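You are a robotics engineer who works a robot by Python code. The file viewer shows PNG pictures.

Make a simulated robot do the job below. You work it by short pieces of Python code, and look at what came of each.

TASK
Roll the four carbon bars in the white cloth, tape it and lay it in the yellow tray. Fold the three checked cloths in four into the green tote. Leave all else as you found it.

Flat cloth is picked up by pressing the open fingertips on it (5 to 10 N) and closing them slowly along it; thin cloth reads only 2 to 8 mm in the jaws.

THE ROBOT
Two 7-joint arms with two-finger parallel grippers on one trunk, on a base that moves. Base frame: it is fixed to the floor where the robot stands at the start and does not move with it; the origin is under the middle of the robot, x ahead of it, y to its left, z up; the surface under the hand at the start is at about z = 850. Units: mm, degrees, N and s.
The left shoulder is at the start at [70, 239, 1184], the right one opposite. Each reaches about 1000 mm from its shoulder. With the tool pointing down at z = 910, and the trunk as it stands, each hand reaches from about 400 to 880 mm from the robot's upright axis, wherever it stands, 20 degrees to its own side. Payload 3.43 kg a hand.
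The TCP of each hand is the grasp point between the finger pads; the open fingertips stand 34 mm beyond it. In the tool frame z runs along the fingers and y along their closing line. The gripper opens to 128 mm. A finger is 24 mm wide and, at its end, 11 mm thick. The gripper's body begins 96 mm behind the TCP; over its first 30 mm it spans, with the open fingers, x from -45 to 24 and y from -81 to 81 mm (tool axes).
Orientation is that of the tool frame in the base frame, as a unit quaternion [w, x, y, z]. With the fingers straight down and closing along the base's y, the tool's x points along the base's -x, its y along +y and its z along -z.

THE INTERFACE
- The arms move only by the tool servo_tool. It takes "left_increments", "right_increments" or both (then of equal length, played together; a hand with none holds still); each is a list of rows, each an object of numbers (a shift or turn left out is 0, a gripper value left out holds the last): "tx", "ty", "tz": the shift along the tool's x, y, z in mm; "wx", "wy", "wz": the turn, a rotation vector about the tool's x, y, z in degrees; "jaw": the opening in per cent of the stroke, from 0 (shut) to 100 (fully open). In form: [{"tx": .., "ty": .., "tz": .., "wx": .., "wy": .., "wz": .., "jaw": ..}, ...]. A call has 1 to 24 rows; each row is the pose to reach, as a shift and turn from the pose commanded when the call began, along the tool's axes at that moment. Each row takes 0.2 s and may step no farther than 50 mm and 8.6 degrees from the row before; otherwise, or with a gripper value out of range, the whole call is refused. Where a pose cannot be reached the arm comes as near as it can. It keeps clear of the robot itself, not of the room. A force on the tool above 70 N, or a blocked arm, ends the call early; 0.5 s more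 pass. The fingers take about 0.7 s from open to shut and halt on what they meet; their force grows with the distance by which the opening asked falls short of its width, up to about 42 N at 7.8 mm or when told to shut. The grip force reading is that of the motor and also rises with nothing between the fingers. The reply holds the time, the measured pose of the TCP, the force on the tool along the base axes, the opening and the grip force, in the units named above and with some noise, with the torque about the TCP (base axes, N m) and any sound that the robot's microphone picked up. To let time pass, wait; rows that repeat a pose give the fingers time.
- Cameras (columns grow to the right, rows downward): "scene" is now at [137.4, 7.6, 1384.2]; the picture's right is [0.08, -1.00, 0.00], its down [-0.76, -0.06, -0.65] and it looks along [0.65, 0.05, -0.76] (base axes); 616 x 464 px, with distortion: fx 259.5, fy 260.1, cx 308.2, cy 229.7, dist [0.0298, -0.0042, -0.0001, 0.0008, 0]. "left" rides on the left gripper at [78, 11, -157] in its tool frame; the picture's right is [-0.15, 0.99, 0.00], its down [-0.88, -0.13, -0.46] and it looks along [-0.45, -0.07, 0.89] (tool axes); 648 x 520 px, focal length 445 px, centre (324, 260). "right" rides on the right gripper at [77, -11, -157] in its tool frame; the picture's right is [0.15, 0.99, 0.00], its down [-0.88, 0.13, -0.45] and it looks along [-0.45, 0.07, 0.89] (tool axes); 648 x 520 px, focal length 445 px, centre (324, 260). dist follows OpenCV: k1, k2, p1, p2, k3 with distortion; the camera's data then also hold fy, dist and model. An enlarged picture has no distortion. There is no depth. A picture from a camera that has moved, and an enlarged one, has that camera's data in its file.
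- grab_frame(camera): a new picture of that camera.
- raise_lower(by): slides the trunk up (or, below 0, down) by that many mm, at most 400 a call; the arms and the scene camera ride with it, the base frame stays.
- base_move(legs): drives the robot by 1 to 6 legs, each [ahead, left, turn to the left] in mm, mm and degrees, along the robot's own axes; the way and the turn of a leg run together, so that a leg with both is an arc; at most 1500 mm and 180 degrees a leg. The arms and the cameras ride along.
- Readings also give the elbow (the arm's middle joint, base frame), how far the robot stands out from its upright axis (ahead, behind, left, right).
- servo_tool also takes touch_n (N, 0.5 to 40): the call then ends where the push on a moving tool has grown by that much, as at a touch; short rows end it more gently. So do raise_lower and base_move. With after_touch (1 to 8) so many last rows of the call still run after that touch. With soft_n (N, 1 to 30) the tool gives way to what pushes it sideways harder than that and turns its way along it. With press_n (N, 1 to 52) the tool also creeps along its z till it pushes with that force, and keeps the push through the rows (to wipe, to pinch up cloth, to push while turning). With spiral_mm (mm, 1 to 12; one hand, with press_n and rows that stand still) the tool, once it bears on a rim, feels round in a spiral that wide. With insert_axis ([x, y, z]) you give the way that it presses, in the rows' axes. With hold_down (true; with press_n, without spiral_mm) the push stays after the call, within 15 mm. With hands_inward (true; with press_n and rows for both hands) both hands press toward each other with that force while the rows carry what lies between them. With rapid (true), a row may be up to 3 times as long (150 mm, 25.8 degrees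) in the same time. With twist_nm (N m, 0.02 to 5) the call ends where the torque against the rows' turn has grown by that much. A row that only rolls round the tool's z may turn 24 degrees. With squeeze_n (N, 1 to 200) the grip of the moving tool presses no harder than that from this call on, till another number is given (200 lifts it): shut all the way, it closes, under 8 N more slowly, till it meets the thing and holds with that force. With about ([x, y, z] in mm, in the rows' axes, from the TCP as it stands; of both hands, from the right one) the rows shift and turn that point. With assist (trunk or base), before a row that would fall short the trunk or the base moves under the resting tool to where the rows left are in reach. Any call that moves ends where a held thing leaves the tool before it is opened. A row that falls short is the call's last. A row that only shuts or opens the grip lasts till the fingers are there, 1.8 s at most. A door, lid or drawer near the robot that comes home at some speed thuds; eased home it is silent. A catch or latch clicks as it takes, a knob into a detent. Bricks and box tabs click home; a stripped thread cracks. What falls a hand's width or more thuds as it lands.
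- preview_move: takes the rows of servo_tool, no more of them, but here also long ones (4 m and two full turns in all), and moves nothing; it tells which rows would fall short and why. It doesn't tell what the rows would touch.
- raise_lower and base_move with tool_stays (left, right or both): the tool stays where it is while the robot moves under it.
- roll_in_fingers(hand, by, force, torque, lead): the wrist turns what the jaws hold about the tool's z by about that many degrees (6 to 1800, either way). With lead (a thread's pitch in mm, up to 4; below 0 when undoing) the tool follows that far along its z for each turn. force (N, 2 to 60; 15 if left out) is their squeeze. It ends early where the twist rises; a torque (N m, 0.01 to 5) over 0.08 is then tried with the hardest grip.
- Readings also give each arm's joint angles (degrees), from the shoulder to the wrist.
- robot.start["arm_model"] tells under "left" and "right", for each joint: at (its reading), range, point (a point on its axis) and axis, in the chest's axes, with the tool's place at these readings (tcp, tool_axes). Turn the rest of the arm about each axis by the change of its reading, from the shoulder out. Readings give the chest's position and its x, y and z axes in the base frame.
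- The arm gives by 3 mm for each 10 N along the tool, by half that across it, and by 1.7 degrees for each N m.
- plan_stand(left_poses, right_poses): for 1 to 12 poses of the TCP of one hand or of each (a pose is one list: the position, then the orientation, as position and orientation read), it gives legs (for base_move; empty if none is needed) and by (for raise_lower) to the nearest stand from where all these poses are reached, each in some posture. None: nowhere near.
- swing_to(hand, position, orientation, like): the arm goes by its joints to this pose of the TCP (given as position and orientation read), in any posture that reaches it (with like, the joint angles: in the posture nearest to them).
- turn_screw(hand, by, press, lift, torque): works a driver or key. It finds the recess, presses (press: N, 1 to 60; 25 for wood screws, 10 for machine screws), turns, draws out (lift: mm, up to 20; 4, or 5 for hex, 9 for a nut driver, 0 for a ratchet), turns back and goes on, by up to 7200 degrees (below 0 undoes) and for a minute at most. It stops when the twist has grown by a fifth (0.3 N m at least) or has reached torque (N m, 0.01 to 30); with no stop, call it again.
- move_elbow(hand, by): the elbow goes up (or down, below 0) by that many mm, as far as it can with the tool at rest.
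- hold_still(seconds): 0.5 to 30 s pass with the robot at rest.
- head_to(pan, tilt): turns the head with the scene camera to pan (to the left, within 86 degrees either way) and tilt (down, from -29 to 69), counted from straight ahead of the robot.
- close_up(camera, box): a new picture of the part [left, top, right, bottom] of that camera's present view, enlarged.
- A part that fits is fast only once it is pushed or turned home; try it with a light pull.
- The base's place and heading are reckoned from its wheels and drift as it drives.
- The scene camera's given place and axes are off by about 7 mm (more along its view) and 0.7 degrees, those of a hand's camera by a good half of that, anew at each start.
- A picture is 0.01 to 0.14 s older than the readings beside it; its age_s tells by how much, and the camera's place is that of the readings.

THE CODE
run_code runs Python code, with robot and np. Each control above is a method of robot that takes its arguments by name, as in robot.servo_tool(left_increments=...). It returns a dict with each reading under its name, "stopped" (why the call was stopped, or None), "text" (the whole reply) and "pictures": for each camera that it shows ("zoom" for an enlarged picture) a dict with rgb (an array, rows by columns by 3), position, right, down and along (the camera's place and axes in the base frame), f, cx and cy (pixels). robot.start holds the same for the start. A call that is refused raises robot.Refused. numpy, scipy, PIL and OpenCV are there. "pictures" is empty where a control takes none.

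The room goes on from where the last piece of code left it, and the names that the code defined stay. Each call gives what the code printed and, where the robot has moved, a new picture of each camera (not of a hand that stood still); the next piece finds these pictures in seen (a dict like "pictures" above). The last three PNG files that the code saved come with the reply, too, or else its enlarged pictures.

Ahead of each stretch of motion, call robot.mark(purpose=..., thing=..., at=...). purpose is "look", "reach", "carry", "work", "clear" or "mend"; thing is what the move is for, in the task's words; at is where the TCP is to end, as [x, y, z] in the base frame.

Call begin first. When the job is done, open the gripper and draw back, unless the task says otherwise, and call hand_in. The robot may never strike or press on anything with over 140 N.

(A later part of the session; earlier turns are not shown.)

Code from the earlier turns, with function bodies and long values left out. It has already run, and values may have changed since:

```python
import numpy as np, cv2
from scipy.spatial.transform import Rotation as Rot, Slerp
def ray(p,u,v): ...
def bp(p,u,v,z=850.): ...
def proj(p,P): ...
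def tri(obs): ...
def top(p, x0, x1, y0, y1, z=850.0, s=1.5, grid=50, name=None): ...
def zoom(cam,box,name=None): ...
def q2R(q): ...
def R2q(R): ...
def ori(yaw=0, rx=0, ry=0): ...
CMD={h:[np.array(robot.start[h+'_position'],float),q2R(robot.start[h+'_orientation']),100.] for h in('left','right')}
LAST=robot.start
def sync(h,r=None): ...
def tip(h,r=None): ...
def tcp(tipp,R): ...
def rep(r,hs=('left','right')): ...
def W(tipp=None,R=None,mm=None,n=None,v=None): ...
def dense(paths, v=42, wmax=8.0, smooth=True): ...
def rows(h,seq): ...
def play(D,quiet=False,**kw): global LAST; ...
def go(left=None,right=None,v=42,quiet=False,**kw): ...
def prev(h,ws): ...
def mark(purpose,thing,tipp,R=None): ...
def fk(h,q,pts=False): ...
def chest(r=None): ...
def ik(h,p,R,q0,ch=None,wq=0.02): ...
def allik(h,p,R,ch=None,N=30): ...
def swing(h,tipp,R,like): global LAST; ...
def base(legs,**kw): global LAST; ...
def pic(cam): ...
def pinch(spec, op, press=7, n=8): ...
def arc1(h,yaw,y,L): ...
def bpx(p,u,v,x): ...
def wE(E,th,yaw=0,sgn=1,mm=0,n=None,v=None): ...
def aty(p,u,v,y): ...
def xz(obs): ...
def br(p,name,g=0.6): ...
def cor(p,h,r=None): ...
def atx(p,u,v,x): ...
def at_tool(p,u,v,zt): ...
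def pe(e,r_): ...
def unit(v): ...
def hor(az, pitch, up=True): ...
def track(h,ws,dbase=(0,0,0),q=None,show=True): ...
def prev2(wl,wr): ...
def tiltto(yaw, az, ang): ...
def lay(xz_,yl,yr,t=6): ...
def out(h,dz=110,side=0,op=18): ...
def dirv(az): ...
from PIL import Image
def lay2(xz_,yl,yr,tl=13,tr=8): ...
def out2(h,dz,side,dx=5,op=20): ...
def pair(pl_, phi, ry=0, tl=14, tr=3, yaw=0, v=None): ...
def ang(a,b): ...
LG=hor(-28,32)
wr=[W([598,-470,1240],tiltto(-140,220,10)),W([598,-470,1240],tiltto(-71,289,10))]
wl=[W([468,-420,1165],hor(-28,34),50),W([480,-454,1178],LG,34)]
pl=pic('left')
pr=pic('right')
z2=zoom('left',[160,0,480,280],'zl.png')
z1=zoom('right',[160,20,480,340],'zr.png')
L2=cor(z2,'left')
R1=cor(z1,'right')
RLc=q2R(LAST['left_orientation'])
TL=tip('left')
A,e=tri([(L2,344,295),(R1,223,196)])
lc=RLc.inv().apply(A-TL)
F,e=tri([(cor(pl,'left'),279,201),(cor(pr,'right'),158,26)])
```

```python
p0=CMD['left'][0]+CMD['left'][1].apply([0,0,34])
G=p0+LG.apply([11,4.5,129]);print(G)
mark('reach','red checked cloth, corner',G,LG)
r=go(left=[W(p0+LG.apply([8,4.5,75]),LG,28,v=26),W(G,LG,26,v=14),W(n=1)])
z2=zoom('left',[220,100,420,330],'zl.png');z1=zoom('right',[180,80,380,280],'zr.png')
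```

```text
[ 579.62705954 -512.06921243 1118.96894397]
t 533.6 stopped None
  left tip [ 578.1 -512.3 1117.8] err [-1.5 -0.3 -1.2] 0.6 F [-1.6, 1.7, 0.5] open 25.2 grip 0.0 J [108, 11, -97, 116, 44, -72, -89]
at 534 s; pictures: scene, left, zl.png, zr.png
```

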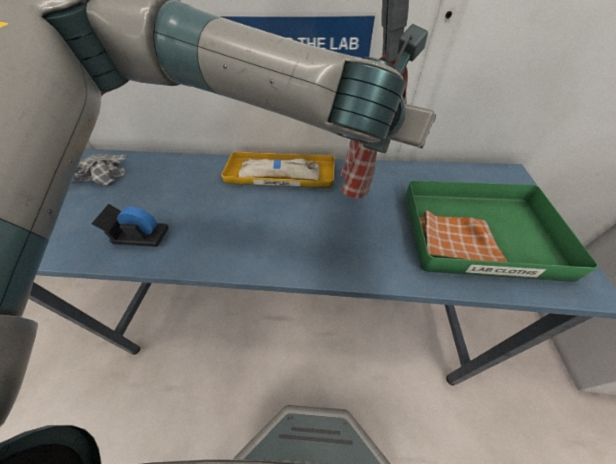

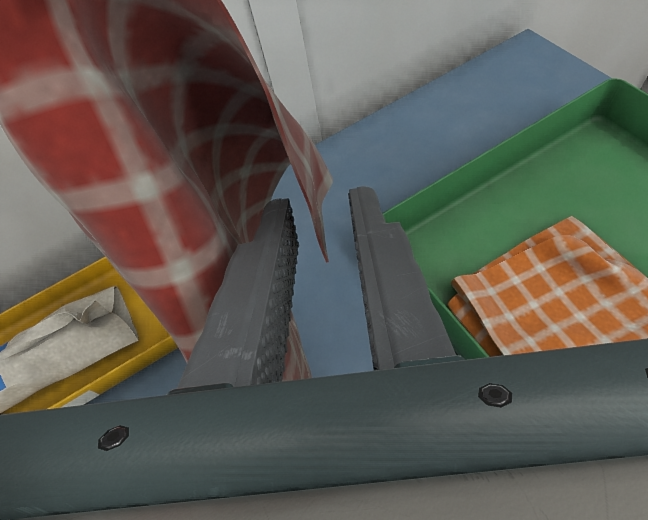

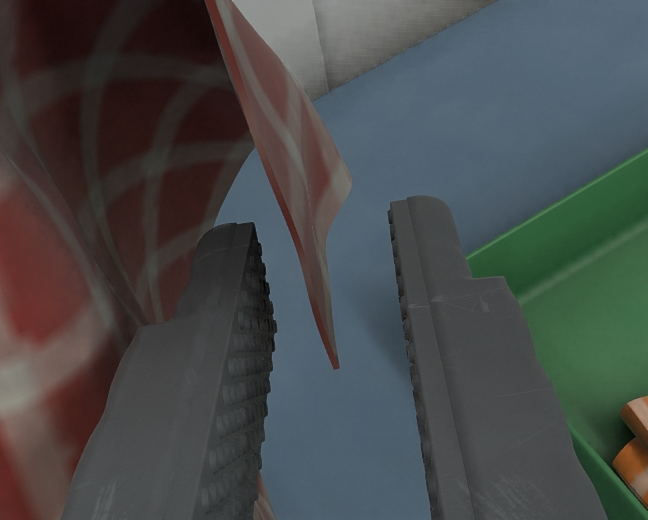

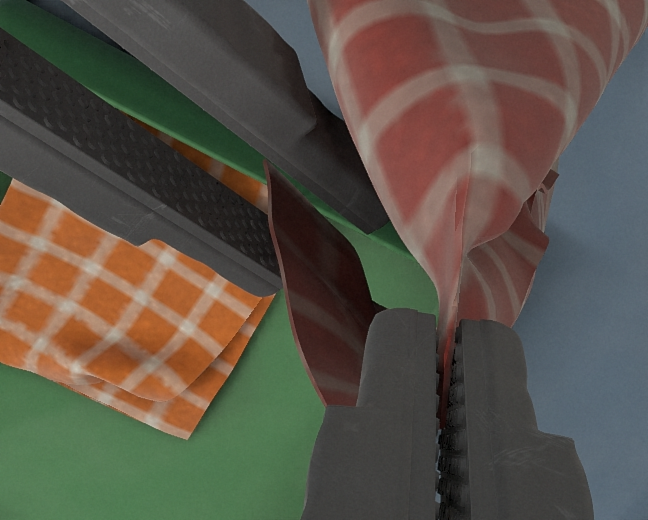

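```python
r=go(left=[W(G+LG.apply([1,0,1]),LG,13,n=1),W(None,LG,0,n=1),W(n=3)])
if r['left_opening']>1.2:
    pR=CMD['right'][0]+CMD['right'][1].apply([0,0,34]);RR=CMD['right'][1];d=np.array([0,95,45.])
    HG=ori(-90,0,-18)
    wl=[W(G+d,LG,0),None,None,W([590,-395,1235],tiltto(-160,0,42)),W([597,-373,1300],HG)]
    wr=[W(pR+d,RR,0),W(None,None,24,n=2),W(pR+d+[0,-50,22],RR,36),W([540,-600,1220],tiltto(-95,75,25),36),W([480,-600,1090],hor(61,44),36)]
    if prev2(wl,wr):
        mark('mend','red checked cloth, hang it from a corner',wl[-1]['p'],HG)
        r=go(left=wl,right=wr,v=32)
```

```text
t 534.9 stopped None
  left tip [ 580.1 -512.9 1118.4] err [-0.7 -0.2 -0.8] 0.5 F [-1.6, 1.7, 0.5] open 1.9 grip 42.2 J [108, 11, -97, 116, 44, -72, -89]
every row is in reach
t 542.3 stopped None
  left tip [ 596.1 -373.1 1299.8] err [-1.1 -0.3 -0.2] 0.6 F [-0.8, 0.0, -0.6] open 1.9 grip 41.4 J [122, 8, -82, 70, 99, -104, -27]
  right tip [ 479.6 -599.8 1089.1] err [-0.4  0.2 -0.9] 0.2 F [1.4, 0.2, 0.2] open 35.9 grip 0.0 J [121, 73, -112, 125, -68, 47, -15]
at 542 s; pictures: scene, right, left
```

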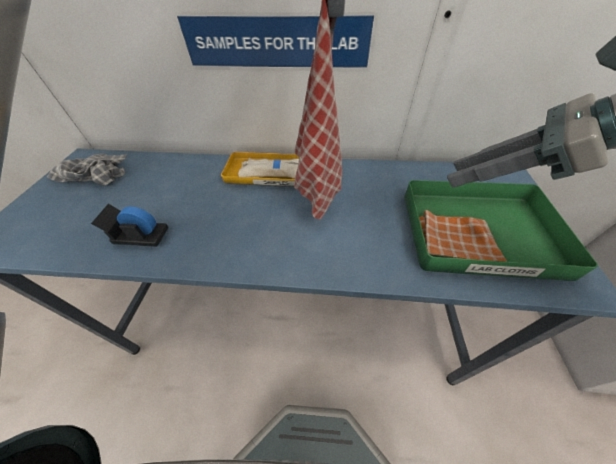

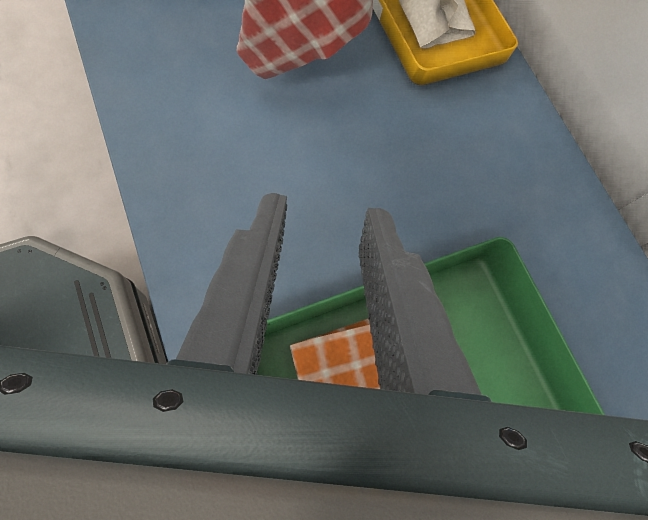

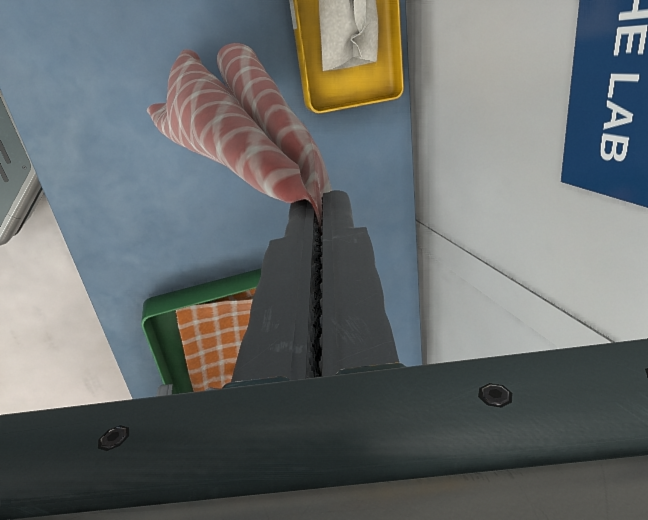

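```python
pl=pic('left');pr=pic('right');z3=zoom('scene',[240,0,410,200],'zs.png')
z2=zoom('left',[130,0,510,330],'zl.png')
print(LAST['left_opening'],LAST['right_opening'])
```

```text
1.9 35.9
at 544 s; pictures: zs.png, zl.png
```

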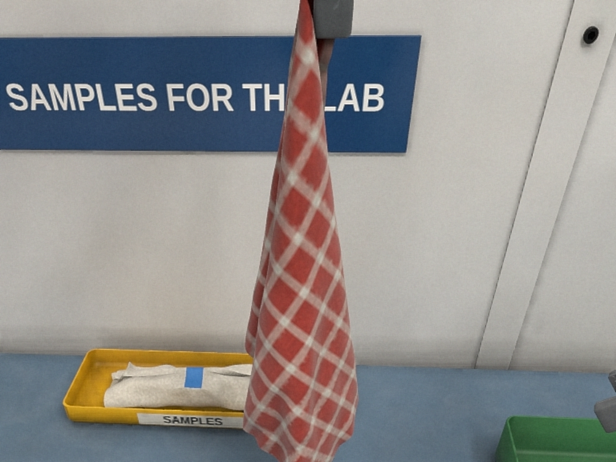

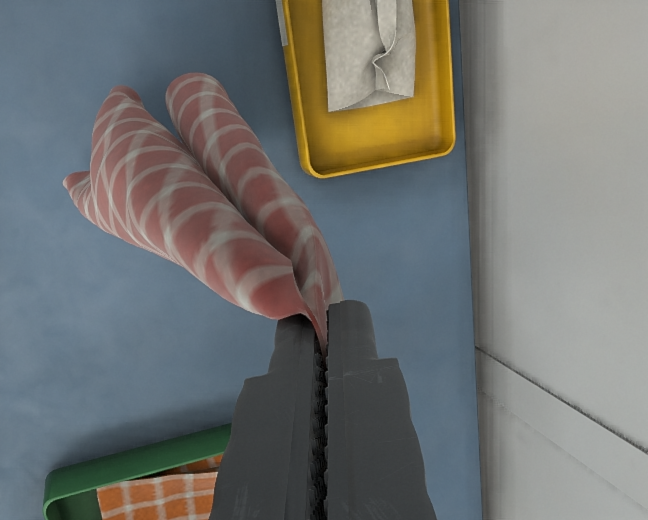

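```python
CMD['left'][2]=0
RG=hor(60,32)
HG2=ori(35,0,-18)
wl=[W([597,-373,1302],ori(-28,0,-18)),W([597,-373,1305],HG2)]
wr=[W([495,-555,1075],hor(60,38),36),W([512,-510,1060],RG,36)]
if prev2(wl,wr):
    mark('reach','red checked cloth, second corner',wr[-1]['p'],RG)
    r=go(left=wl,right=wr,v=30)
```

```text
every row is in reach
t 551.2 stopped None
  left tip [ 595.6 -373.  1305.1] err [-1.5  0.   0.1] 0.3 F [0.0, 0.9, -0.4] open 1.9 grip 41.8 J [127, 8, -90, 69, 106, -99, 97]
  right tip [ 511.9 -509.8 1059.4] err [-0.1  0.2 -0.7] 0.2 F [0.6, 0.5, -2.0] open 35.9 grip 0.0 J [113, 65, -116, 128, -86, 22, 1]
at 551 s; pictures: scene, right, left
```

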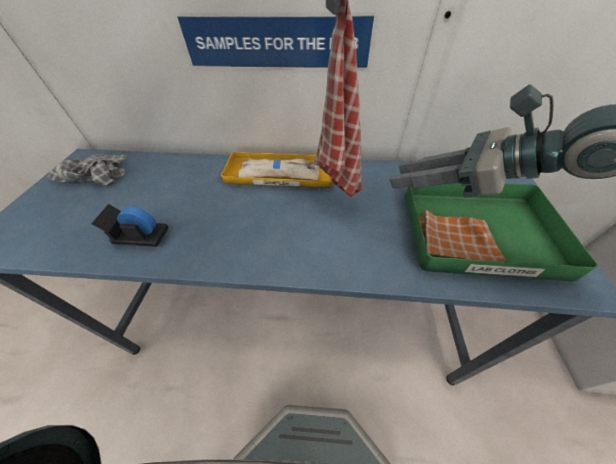

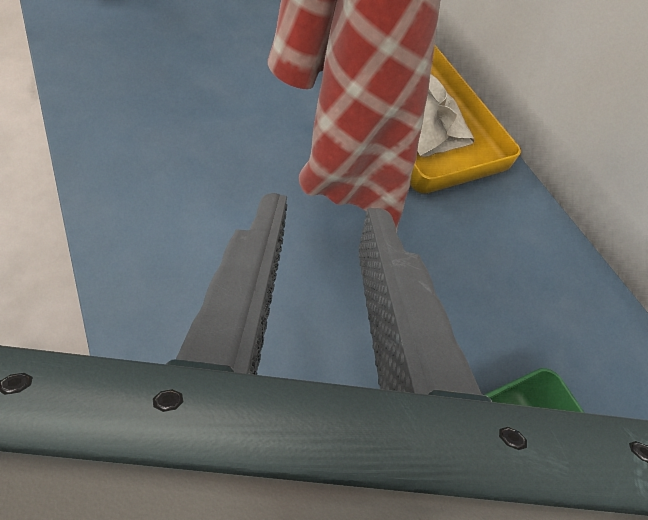

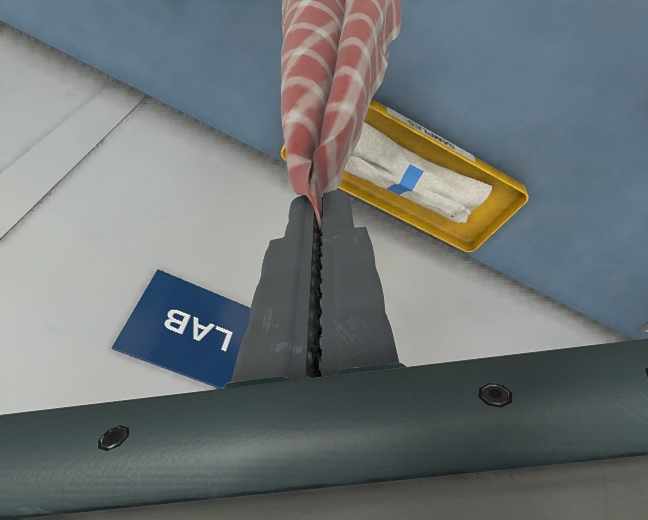

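```python
pl=pic('left');pr=pic('right');z3=zoom('scene',[250,20,420,230],'zs.png')
z2=zoom('left',[130,0,510,330],'zl.png');z1=zoom('right',[140,0,500,280],'zr.png')
```

```text
at 554 s; pictures: zs.png, zl.png, zr.png
```

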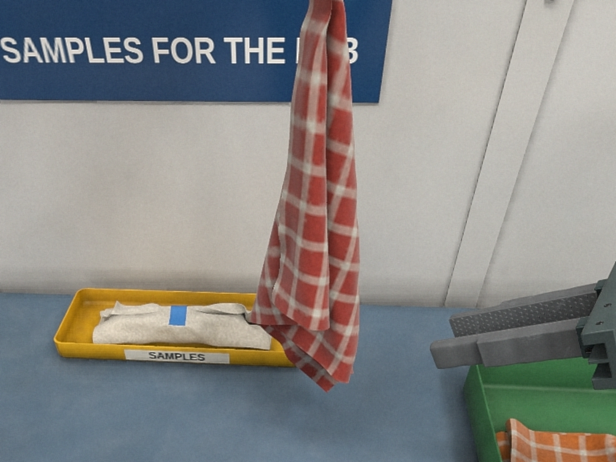

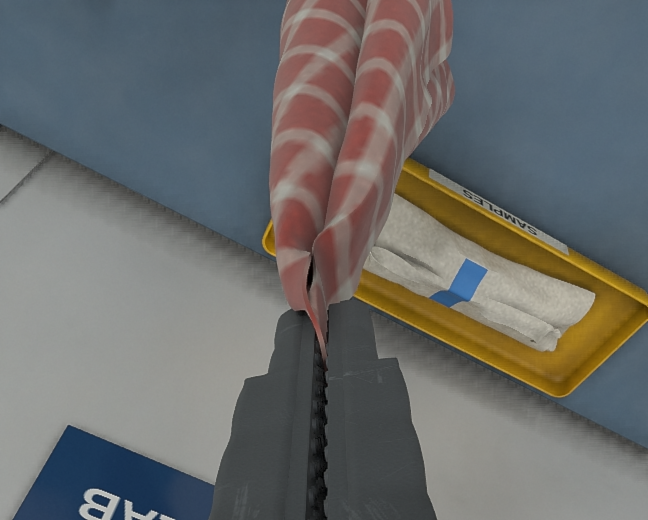

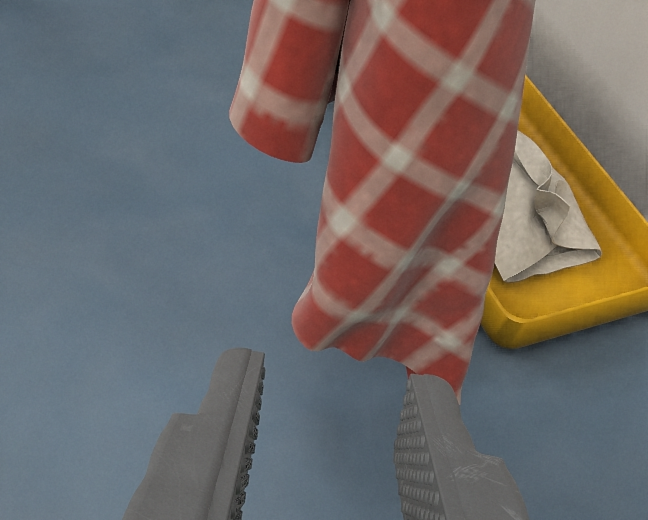

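```python
z3=zoom('scene',[310,140,380,205],'zs.png');z1=zoom('right',[280,130,440,260],'zr.png')
print(tip('left'),tip('right'))
```

```text
[ 595.55104832 -373.00482326 1305.07856197] [ 511.94595864 -509.78859951 1059.36277267]
at 556 s; pictures: zs.png, zr.png
```

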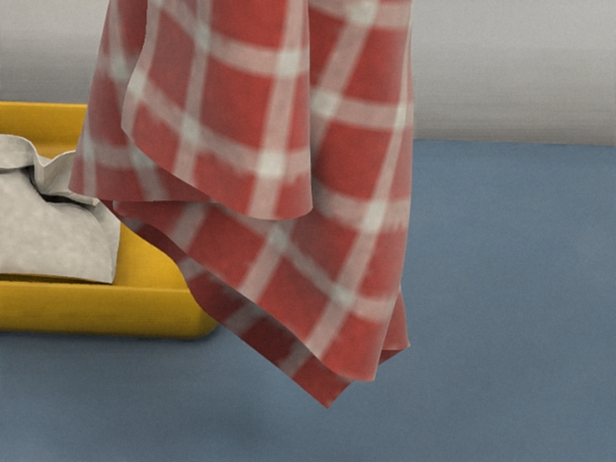

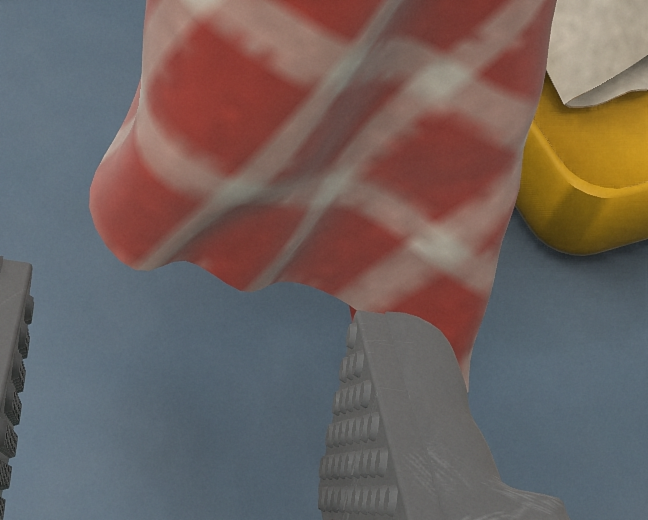

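```python
R1=cor(z1,'right');T=tip('left')
print('front lobe',tri([(z3,360,380),(R1,130,268)]))
print('right lobe',tri([(z3,409,346),(R1,467,388)]))
for x in (570,585,600,615,630):
    X=np.array(atx(z3,328,408,x)).ravel();print(X.round(0),round(np.linalg.norm(X-T)),proj(R1,X[None]).round(0))
```

```text
front lobe (array([ 554.5, -430.2,  969.7]), [0.0, 0.0])
right lobe (array([ 625.8, -456.2,  927.1]), [1.7, 1.7])
[ 570. -423.  942.] 367 [[170. 306.]]
[ 585. -425.  929.] 380 [[230. 333.]]
[ 600. -427.  915.] 394 [[285. 357.]]
[ 615. -429.  901.] 408 [[336. 380.]]
[ 630. -431.  888.] 423 [[383. 401.]]
at 556 s; pictures: none, as the robot has not moved
```

```python
RG=hor(85,22)
D0=np.array([630,-431,958.])
wl=[W([597,-373,1345],HG2),W([597,-373,1375],HG2)]
wr=[W([575,-530,1020],hor(74,28),40),W(D0+RG.apply([12,0,-62]),RG,44)]
if prev2(wl,wr):
    mark('mend','red checked cloth, bottom corner',wr[-1]['p'],RG)
    r=go(left=wl,right=wr,v=26)
```

```text
every row is in reach
t 558.3 stopped None
  left tip [ 595.2 -373.7 1374.7] err [-1.9 -0.6 -0.3] 0.3 F [-0.3, 0.2, 0.1] open 1.9 grip 42.5 J [131, 4, -88, 55, 107, -106, 89]
  right tip [ 625.1 -483.   992.1] err [-0.2  0.7 -0.4] 0.3 F [1.2, 0.5, -0.1] open 44.8 grip 0.1 J [78, 48, -86, 84, -32, 51, -78]
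at 558 s; pictures: scene, right, left
```

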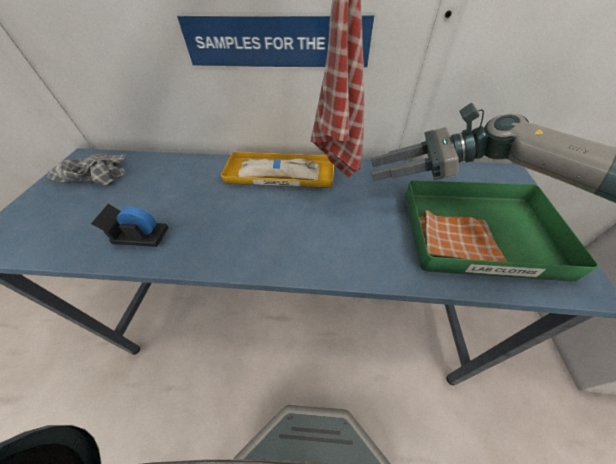

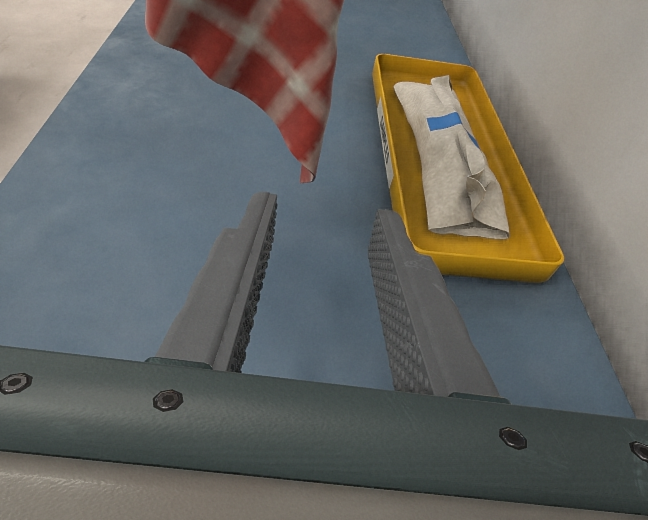

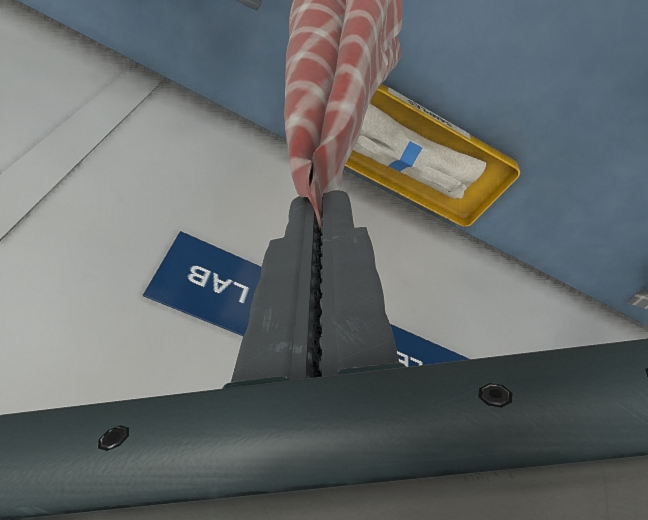

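```python
z3=zoom('scene',[310,110,400,190],'zs.png');z1=zoom('right',[200,30,460,270],'zr.png')
```

```text
at 560 s; pictures: zs.png, zr.png
```

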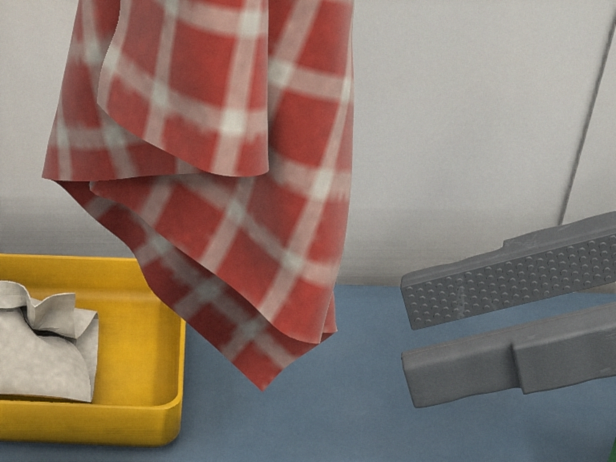

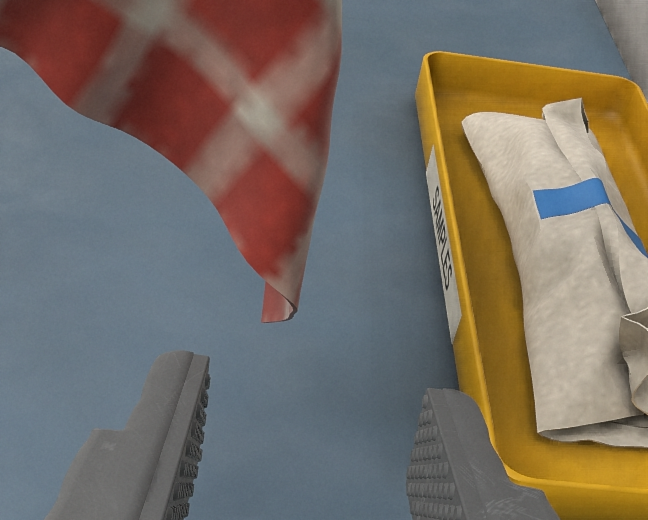

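```python
R1=cor(z1,'right');Rr=q2R(LAST['right_orientation']);T=tip('right')
for n,a,b in [('D',(262,322),(263,391)),('lobe',(297,308),(337,331)),('fL',(209,356),(402,353)),('fR',(427,389),(401,278))]:
    X,e=tri([(R1,*a),(z3,*b)]);print(n,X,e,Rr.inv().apply(X-T).round(1))
```

```text
D [ 617.9 -419.1  967.1] [1.1, 1.1] [  0.  -12.6  67.9]
lobe [ 623.8 -448.   995.9] [0.7, 0.7] [16.4 -4.3 30.9]
fL [ 603.8 -473.2 1000.7] [0.7, 0.7] [ 10.9 -22.1   4.2]
fR [ 651.9 -477.4 1002.4] [1.5, 1.5] [12.5 26.2  3.5]
at 560 s; pictures: none, as the robot has not moved
```

```python
p0=CMD['right'][0]+CMD['right'][1].apply([0,0,34])
G=p0+RG.apply([11,-11,76])
mark('mend','red checked cloth, bottom corner',G,RG)
r=go(right=[W(p0+RG.apply([6,-10,30]),RG,32,v=18),W(G,RG,28,v=16),W(G,RG,14,n=1),W(G,RG,0,n=1),W(n=3)])
z3=zoom('scene',[310,110,400,190],'zs.png');z1=zoom('right',[200,100,460,340],'zr.png')
print(np.linalg.norm(tip('left')-tip('right')))
```

```text
t 562.5 stopped None
  right tip [ 621.  -408.   974.1] err [ 0.   0.5 -0. ] 0.2 F [1.6, 0.3, -0.6] open 1.9 grip 41.9 J [78, 42, -89, 87, -34, 42, -76]
402.66720634748015
at 563 s; pictures: scene, right, zs.png, zr.png
```

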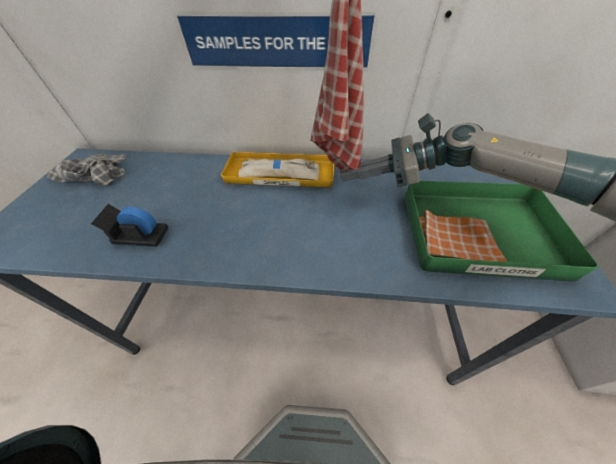

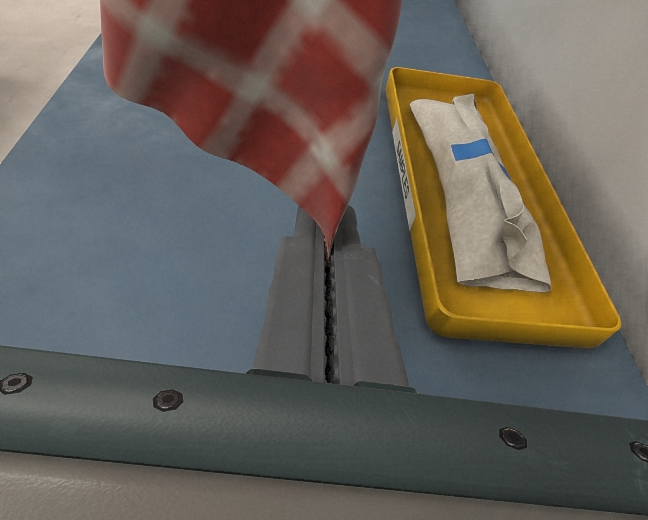

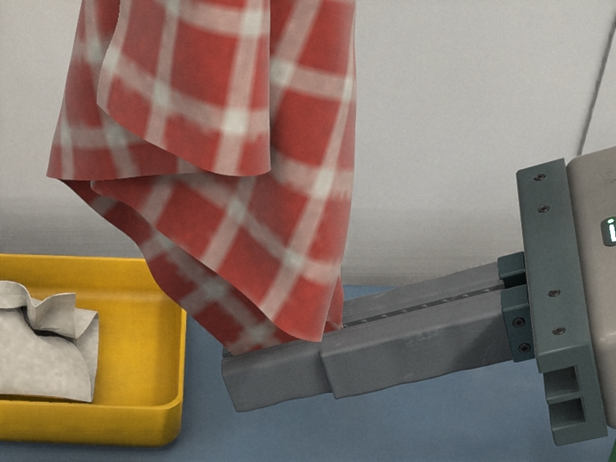

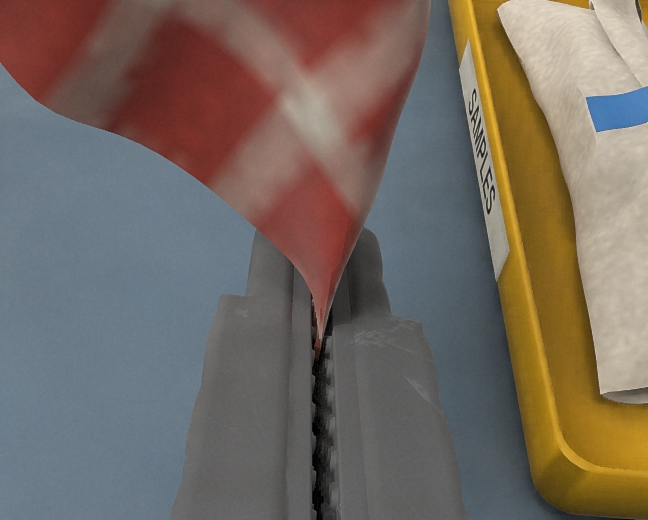

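```python
wl=[W([610,-270,1310],ori(25,0,-14)),W([625,-190,1220],ori(15,0,-10)),W([640,-150,1130],ori(10,0,-6))]
wr=[W([628,-490,1000],hor(87,42)),W([635,-540,1075],hor(89,64)),W([640,-548,1130],hor(90,85))]
if prev2(wl,wr):
    mark('mend','red checked cloth, stretch its diagonal',wr[-1]['p'],wr[-1]['R'])
    r=go(left=wl,right=wr,v=32)
```

```text
every row is in reach
t 566.1 stopped None
  left tip [ 639.9 -149.3 1130.3] err [-0.2  0.6  0.3] 0.3 F [-0.4, 0.1, 0.2] open 1.9 grip 42.1 J [111, 32, -93, 79, 101, -97, 58]
  right tip [ 640.  -546.7 1130.2] err [0.  1.3 0.2] 0.1 F [0.1, 0.2, 0.0] open 1.9 grip 41.9 J [120, 26, -112, 71, -59, 88, -50]
at 566 s; pictures: scene, right, left
```

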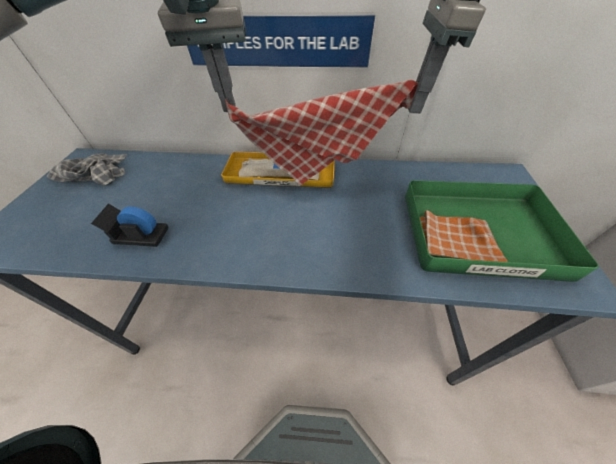

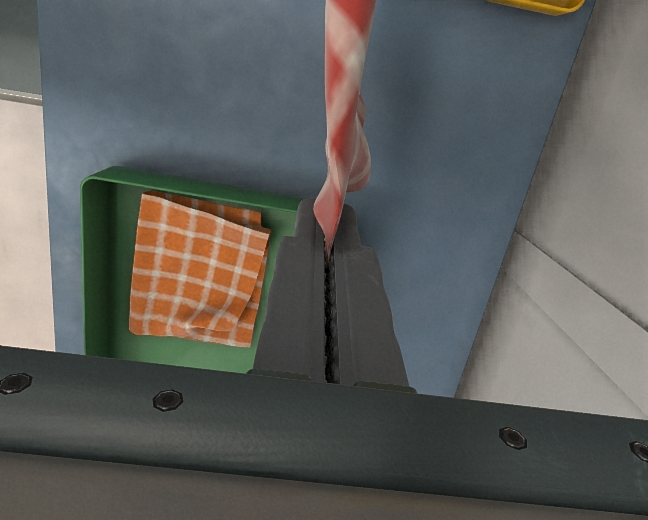

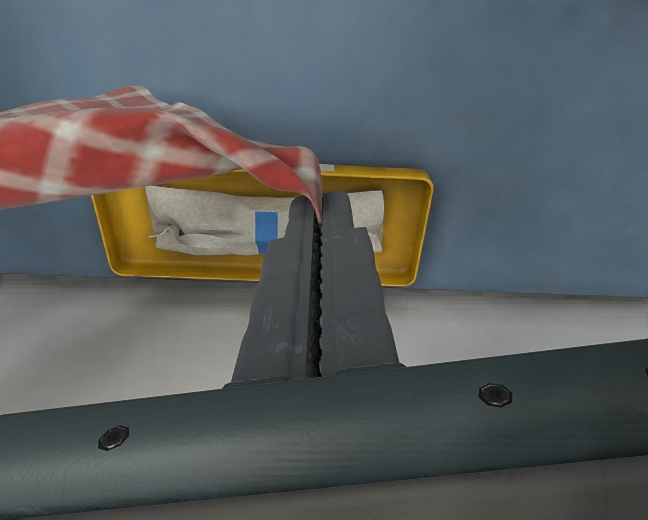

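```python
z3=zoom('scene',[190,40,450,235],'zs.png');pr=pic('right');pl=pic('left')
Image.fromarray(np.hstack([pl['rgb'],pr['rgb']])).save('lr.png')
```

```text
at 566 s; pictures: zs.png, lr.png
```

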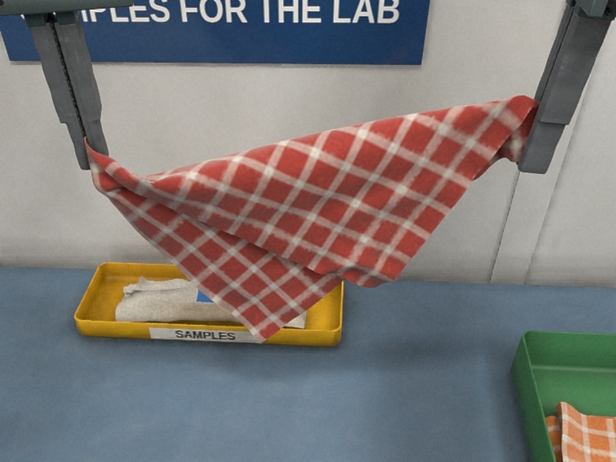

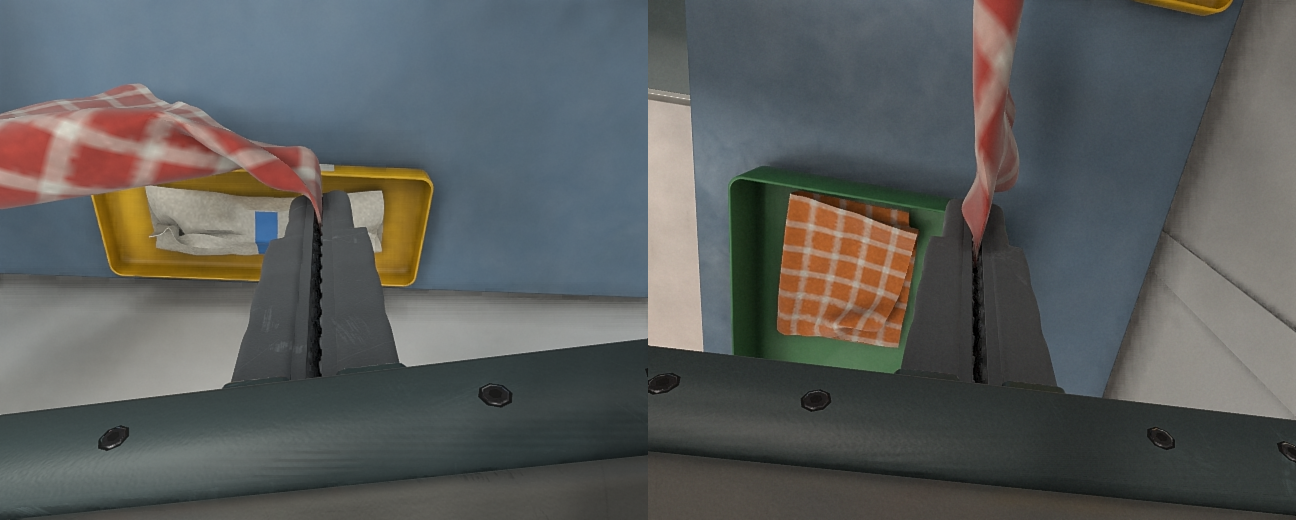

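```python
z3=zoom('scene',[290,115,390,190],'zs.png');z4=zoom('scene',[215,85,305,155],'zs2.png')
print(atx(z3,300,280,640),atx(z4,100,100,640))
```

```text
[ 640.         -393.08345893 1001.37000548] [ 640.         -143.11184432 1141.68799121]
at 566 s; pictures: zs.png, zs2.png
```

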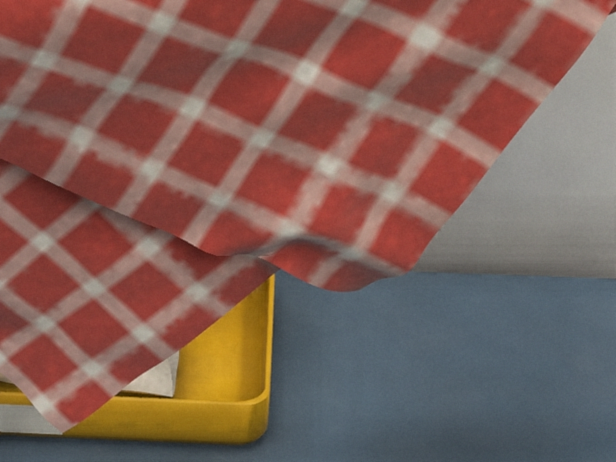

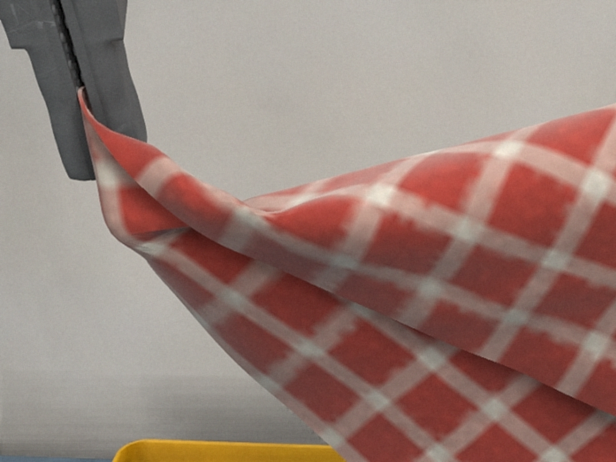

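```python
RLs=CMD['left'][1];RRs=CMD['right'][1]
seq=[(-50,25,30),(-120,35,50),(-120,35,50),(-10,35,20),(-10,35,20),(-120,35,50),(-120,35,50),(-40,10,10),(-40,0,10),(-40,0,10)]
D={'left':[(tcp(np.array([640+a,-150-b,1130.+c]),RLs),RLs,0) for a,b,c in seq],'right':[(tcp(np.array([640+a,-548+b,1130.+c]),RRs),RRs,0) for a,b,c in seq]}
mark('mend','red checked cloth, shake out its corner',[600,-548,1140],RRs)
r=play(D,rapid=True)
```

```text
t 570.1 stopped None
  left tip [ 597.4 -149.2 1141.3] err [-2.7  0.7  1.3] 0.4 F [-0.3, -0.4, 0.2] open 1.9 grip 42.1 J [113, 36, -92, 88, 103, -98, 64]
  right tip [ 597.4 -547.9 1141.2] err [-2.7  0.1  1.2] 0.3 F [0.9, 0.1, 0.2] open 1.9 grip 42.3 J [124, 30, -112, 81, -58, 87, -45]
at 570 s; pictures: scene, right, left
```

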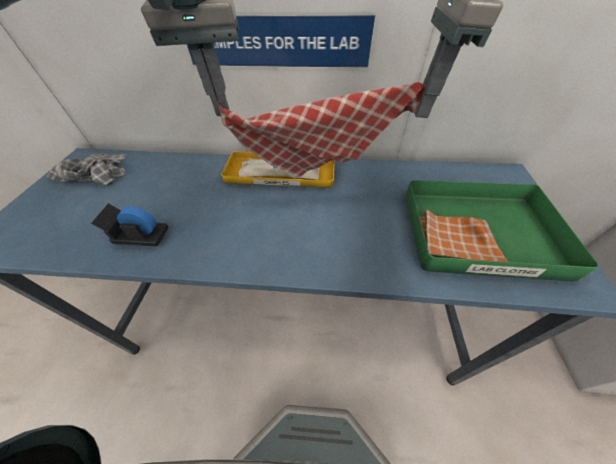

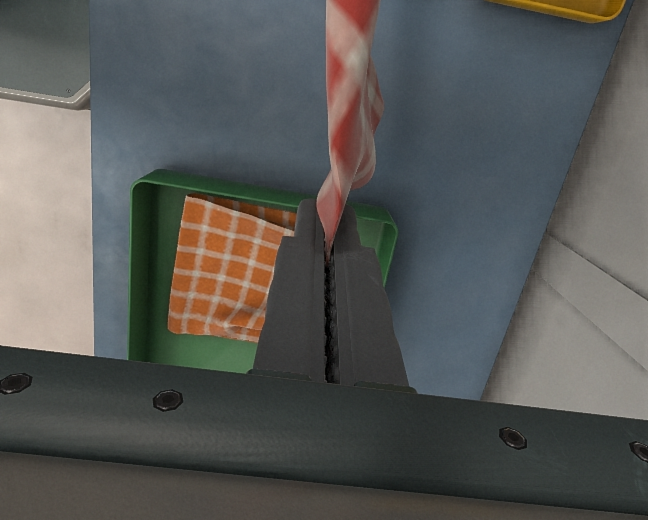

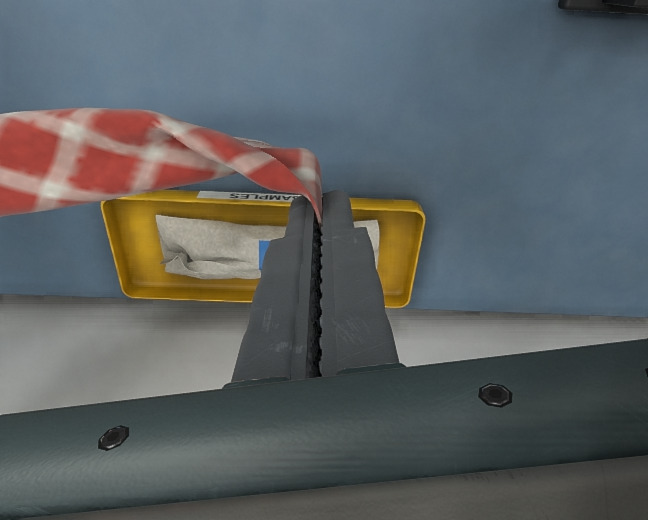

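```python
z3=zoom('scene',[190,40,450,235],'zs.png');pr=pic('right');pl=pic('left')
Image.fromarray(np.hstack([pl['rgb'],pr['rgb']])).save('lr.png')
```

```text
at 572 s; pictures: zs.png, lr.png
```

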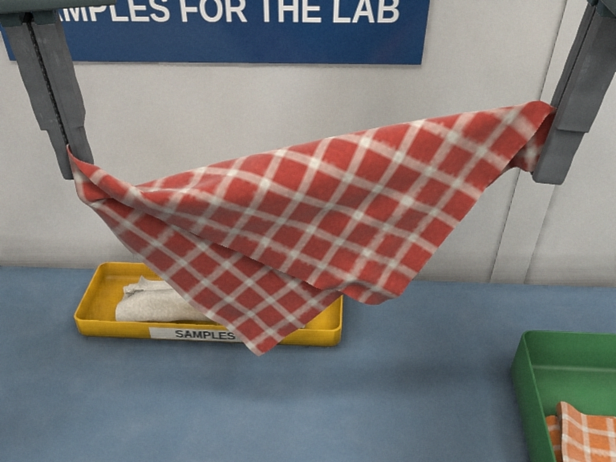

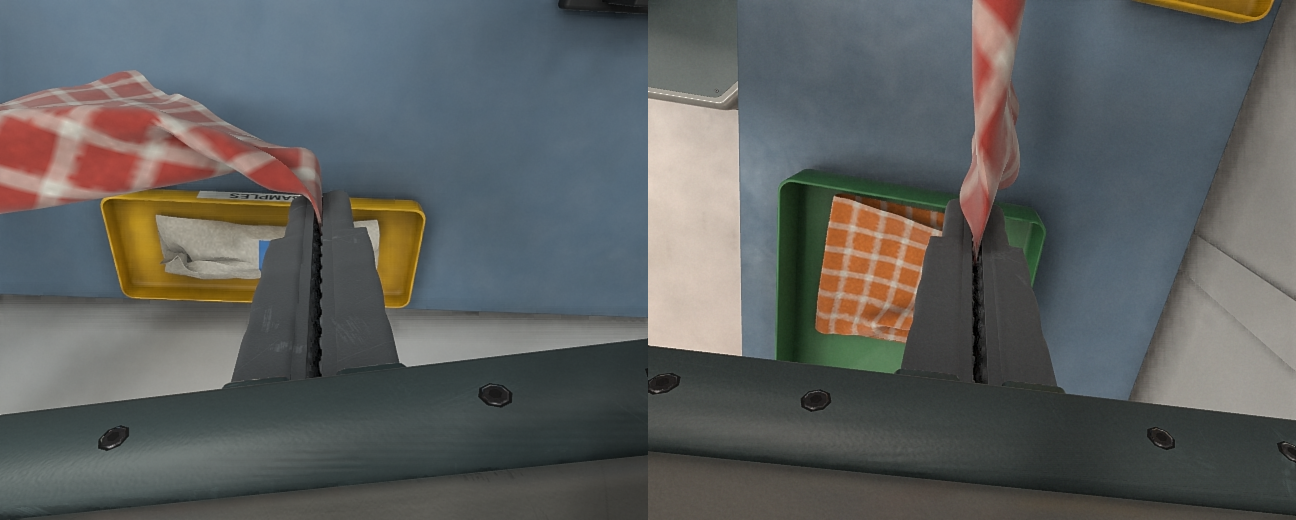

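```python
path=[(660,1110),(690,1062),(650,1020),(570,960),(500,905),(462,872)]
wl=[W([x,-152,z],ori(a,0,t)) for (x,z),a,t in zip(path,[20,30,45,60,70,75],[-6,-6,-6,-8,-12,-15])]
wr=[W([x,-546,z],Rot.from_euler('y',t,degrees=True)*hor(90,85)) for (x,z),t in zip(path,[0,0,-4,-8,-12,-15])]
if prev2(wl,wr):
    mark('mend','red checked cloth, lay it down',wr[-1]['p'],wr[-1]['R'])
    r=go(left=wl,right=wr,v=28)
z3=zoom('scene',[200,160,440,280],'zs.png');pr=pic('right');pl=pic('left')
```

```text
every row is in reach
t 577.9 stopped None
  left tip [ 460.7 -150.8  872.9] err [-1.4  1.1  0.9] 0.3 F [-0.8, 0.4, 0.3] open 1.9 grip 41.4 J [94, 48, -105, 131, 68, -78, 162]
  right tip [ 462.4 -544.8  871.2] err [ 0.4  1.1 -0.8] 0.3 F [-0.3, 0.2, 0.5] open 1.9 grip 42.2 J [108, 42, -124, 130, -111, 59, 3]
at 578 s; pictures: scene, right, left, zs.png
```

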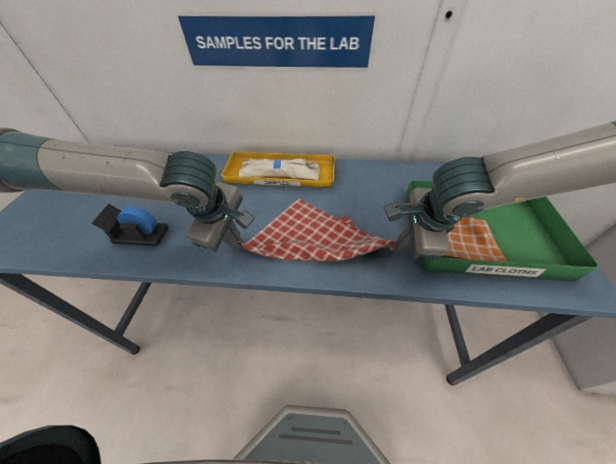

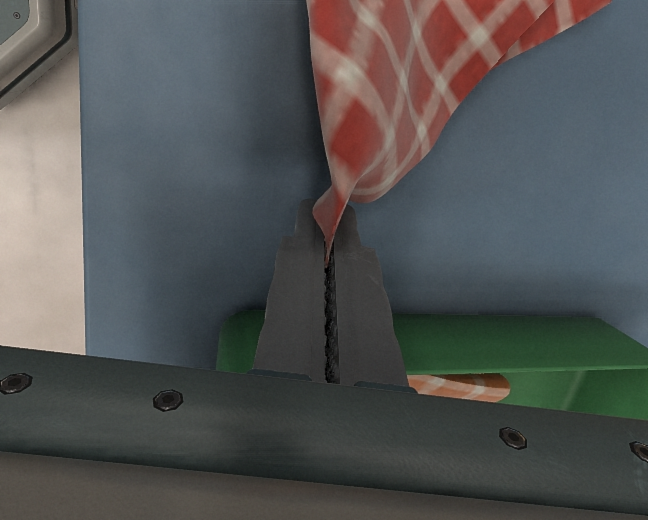

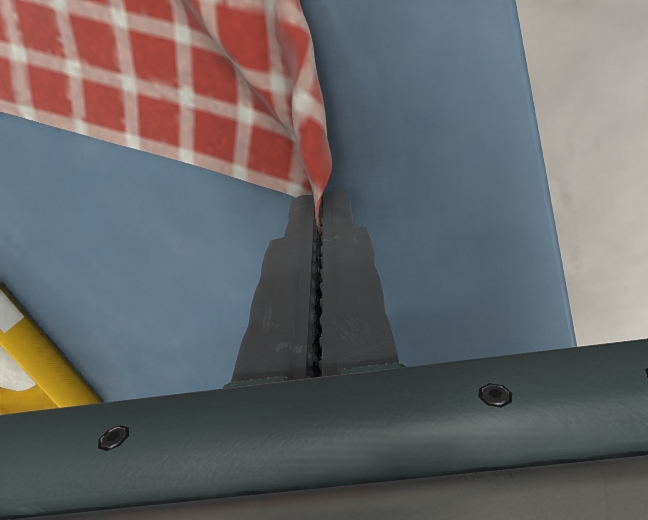

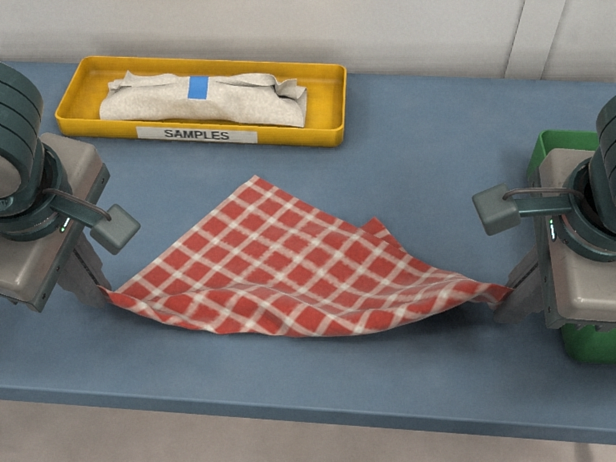

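```python
z4=zoom('scene',[320,200,380,245],'zs2.png')
a=top(z3,420,720,-580,-130,z=853,s=2.5,grid=20,name='a.png')
```

```text
at 578 s; pictures: zs2.png, a.png
```

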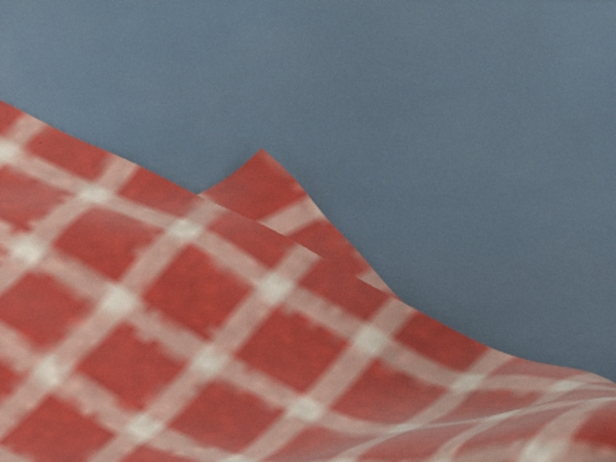

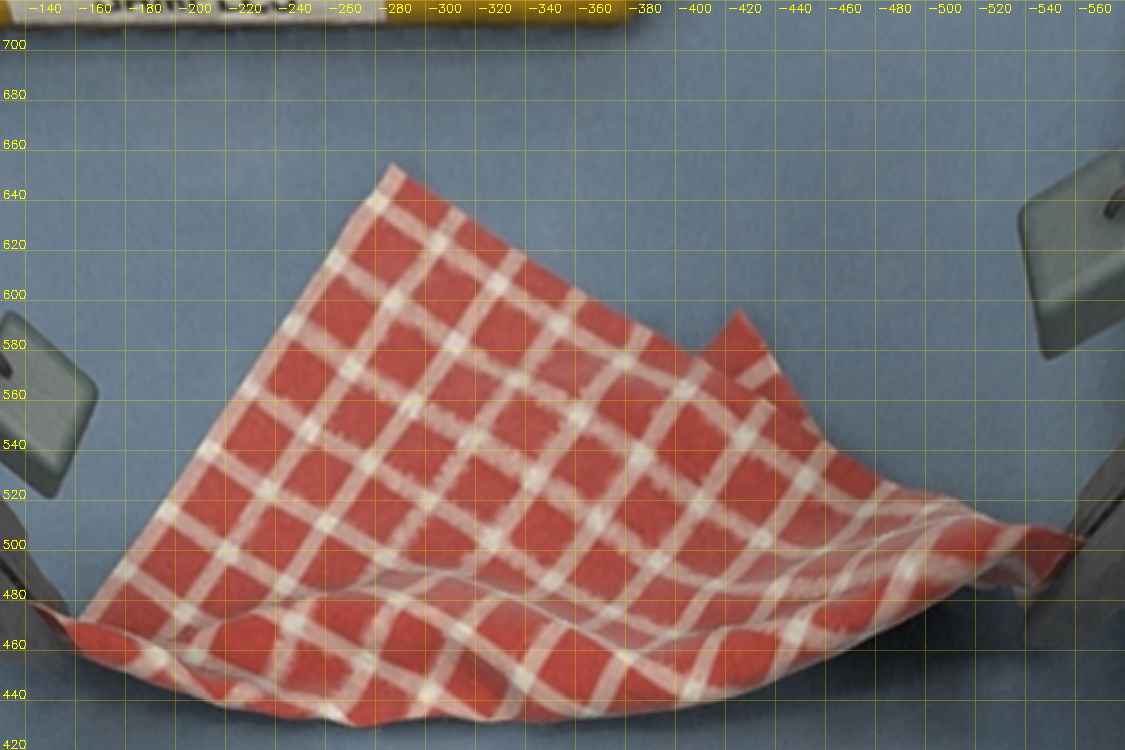

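```python
Rr=CMD['right'][1];pR=CMD['right'][0]+Rr.apply([0,0,34])
OB=ori(-22)
PB=np.array([591,-424,853.])
wr=[W(pR,Rr,18,n=3),W(pR+[-2,-26,14],Rr,20,v=14),W(pR+[20,-15,75],ori(-75),24),W(PB+[0,0,60],ori(-30),24),W(PB+[0,0,28],OB,24,v=16)]
if prev2([None]*5,wr):
    mark('reach','red checked cloth, second corner',PB,OB)
    r=go(right=wr,v=32)
pr=pic('right');z1=zoom('right',[220,90,440,290],'zr.png')
a=top(cor(z1,'right'),540,630,-475,-380,z=852,s=8,grid=10,name='a.png')
```

```text
every row is in reach
t 582.5 stopped None
  right tip [ 590.9 -422.5  880.8] err [-0.2  1.3 -0.2] 0.4 F [0.4, 0.5, -0.3] open 24.1 grip 0.1 J [100, 17, -112, 86, -79, 72, -93]
at 582 s; pictures: scene, right, zr.png, a.png
```

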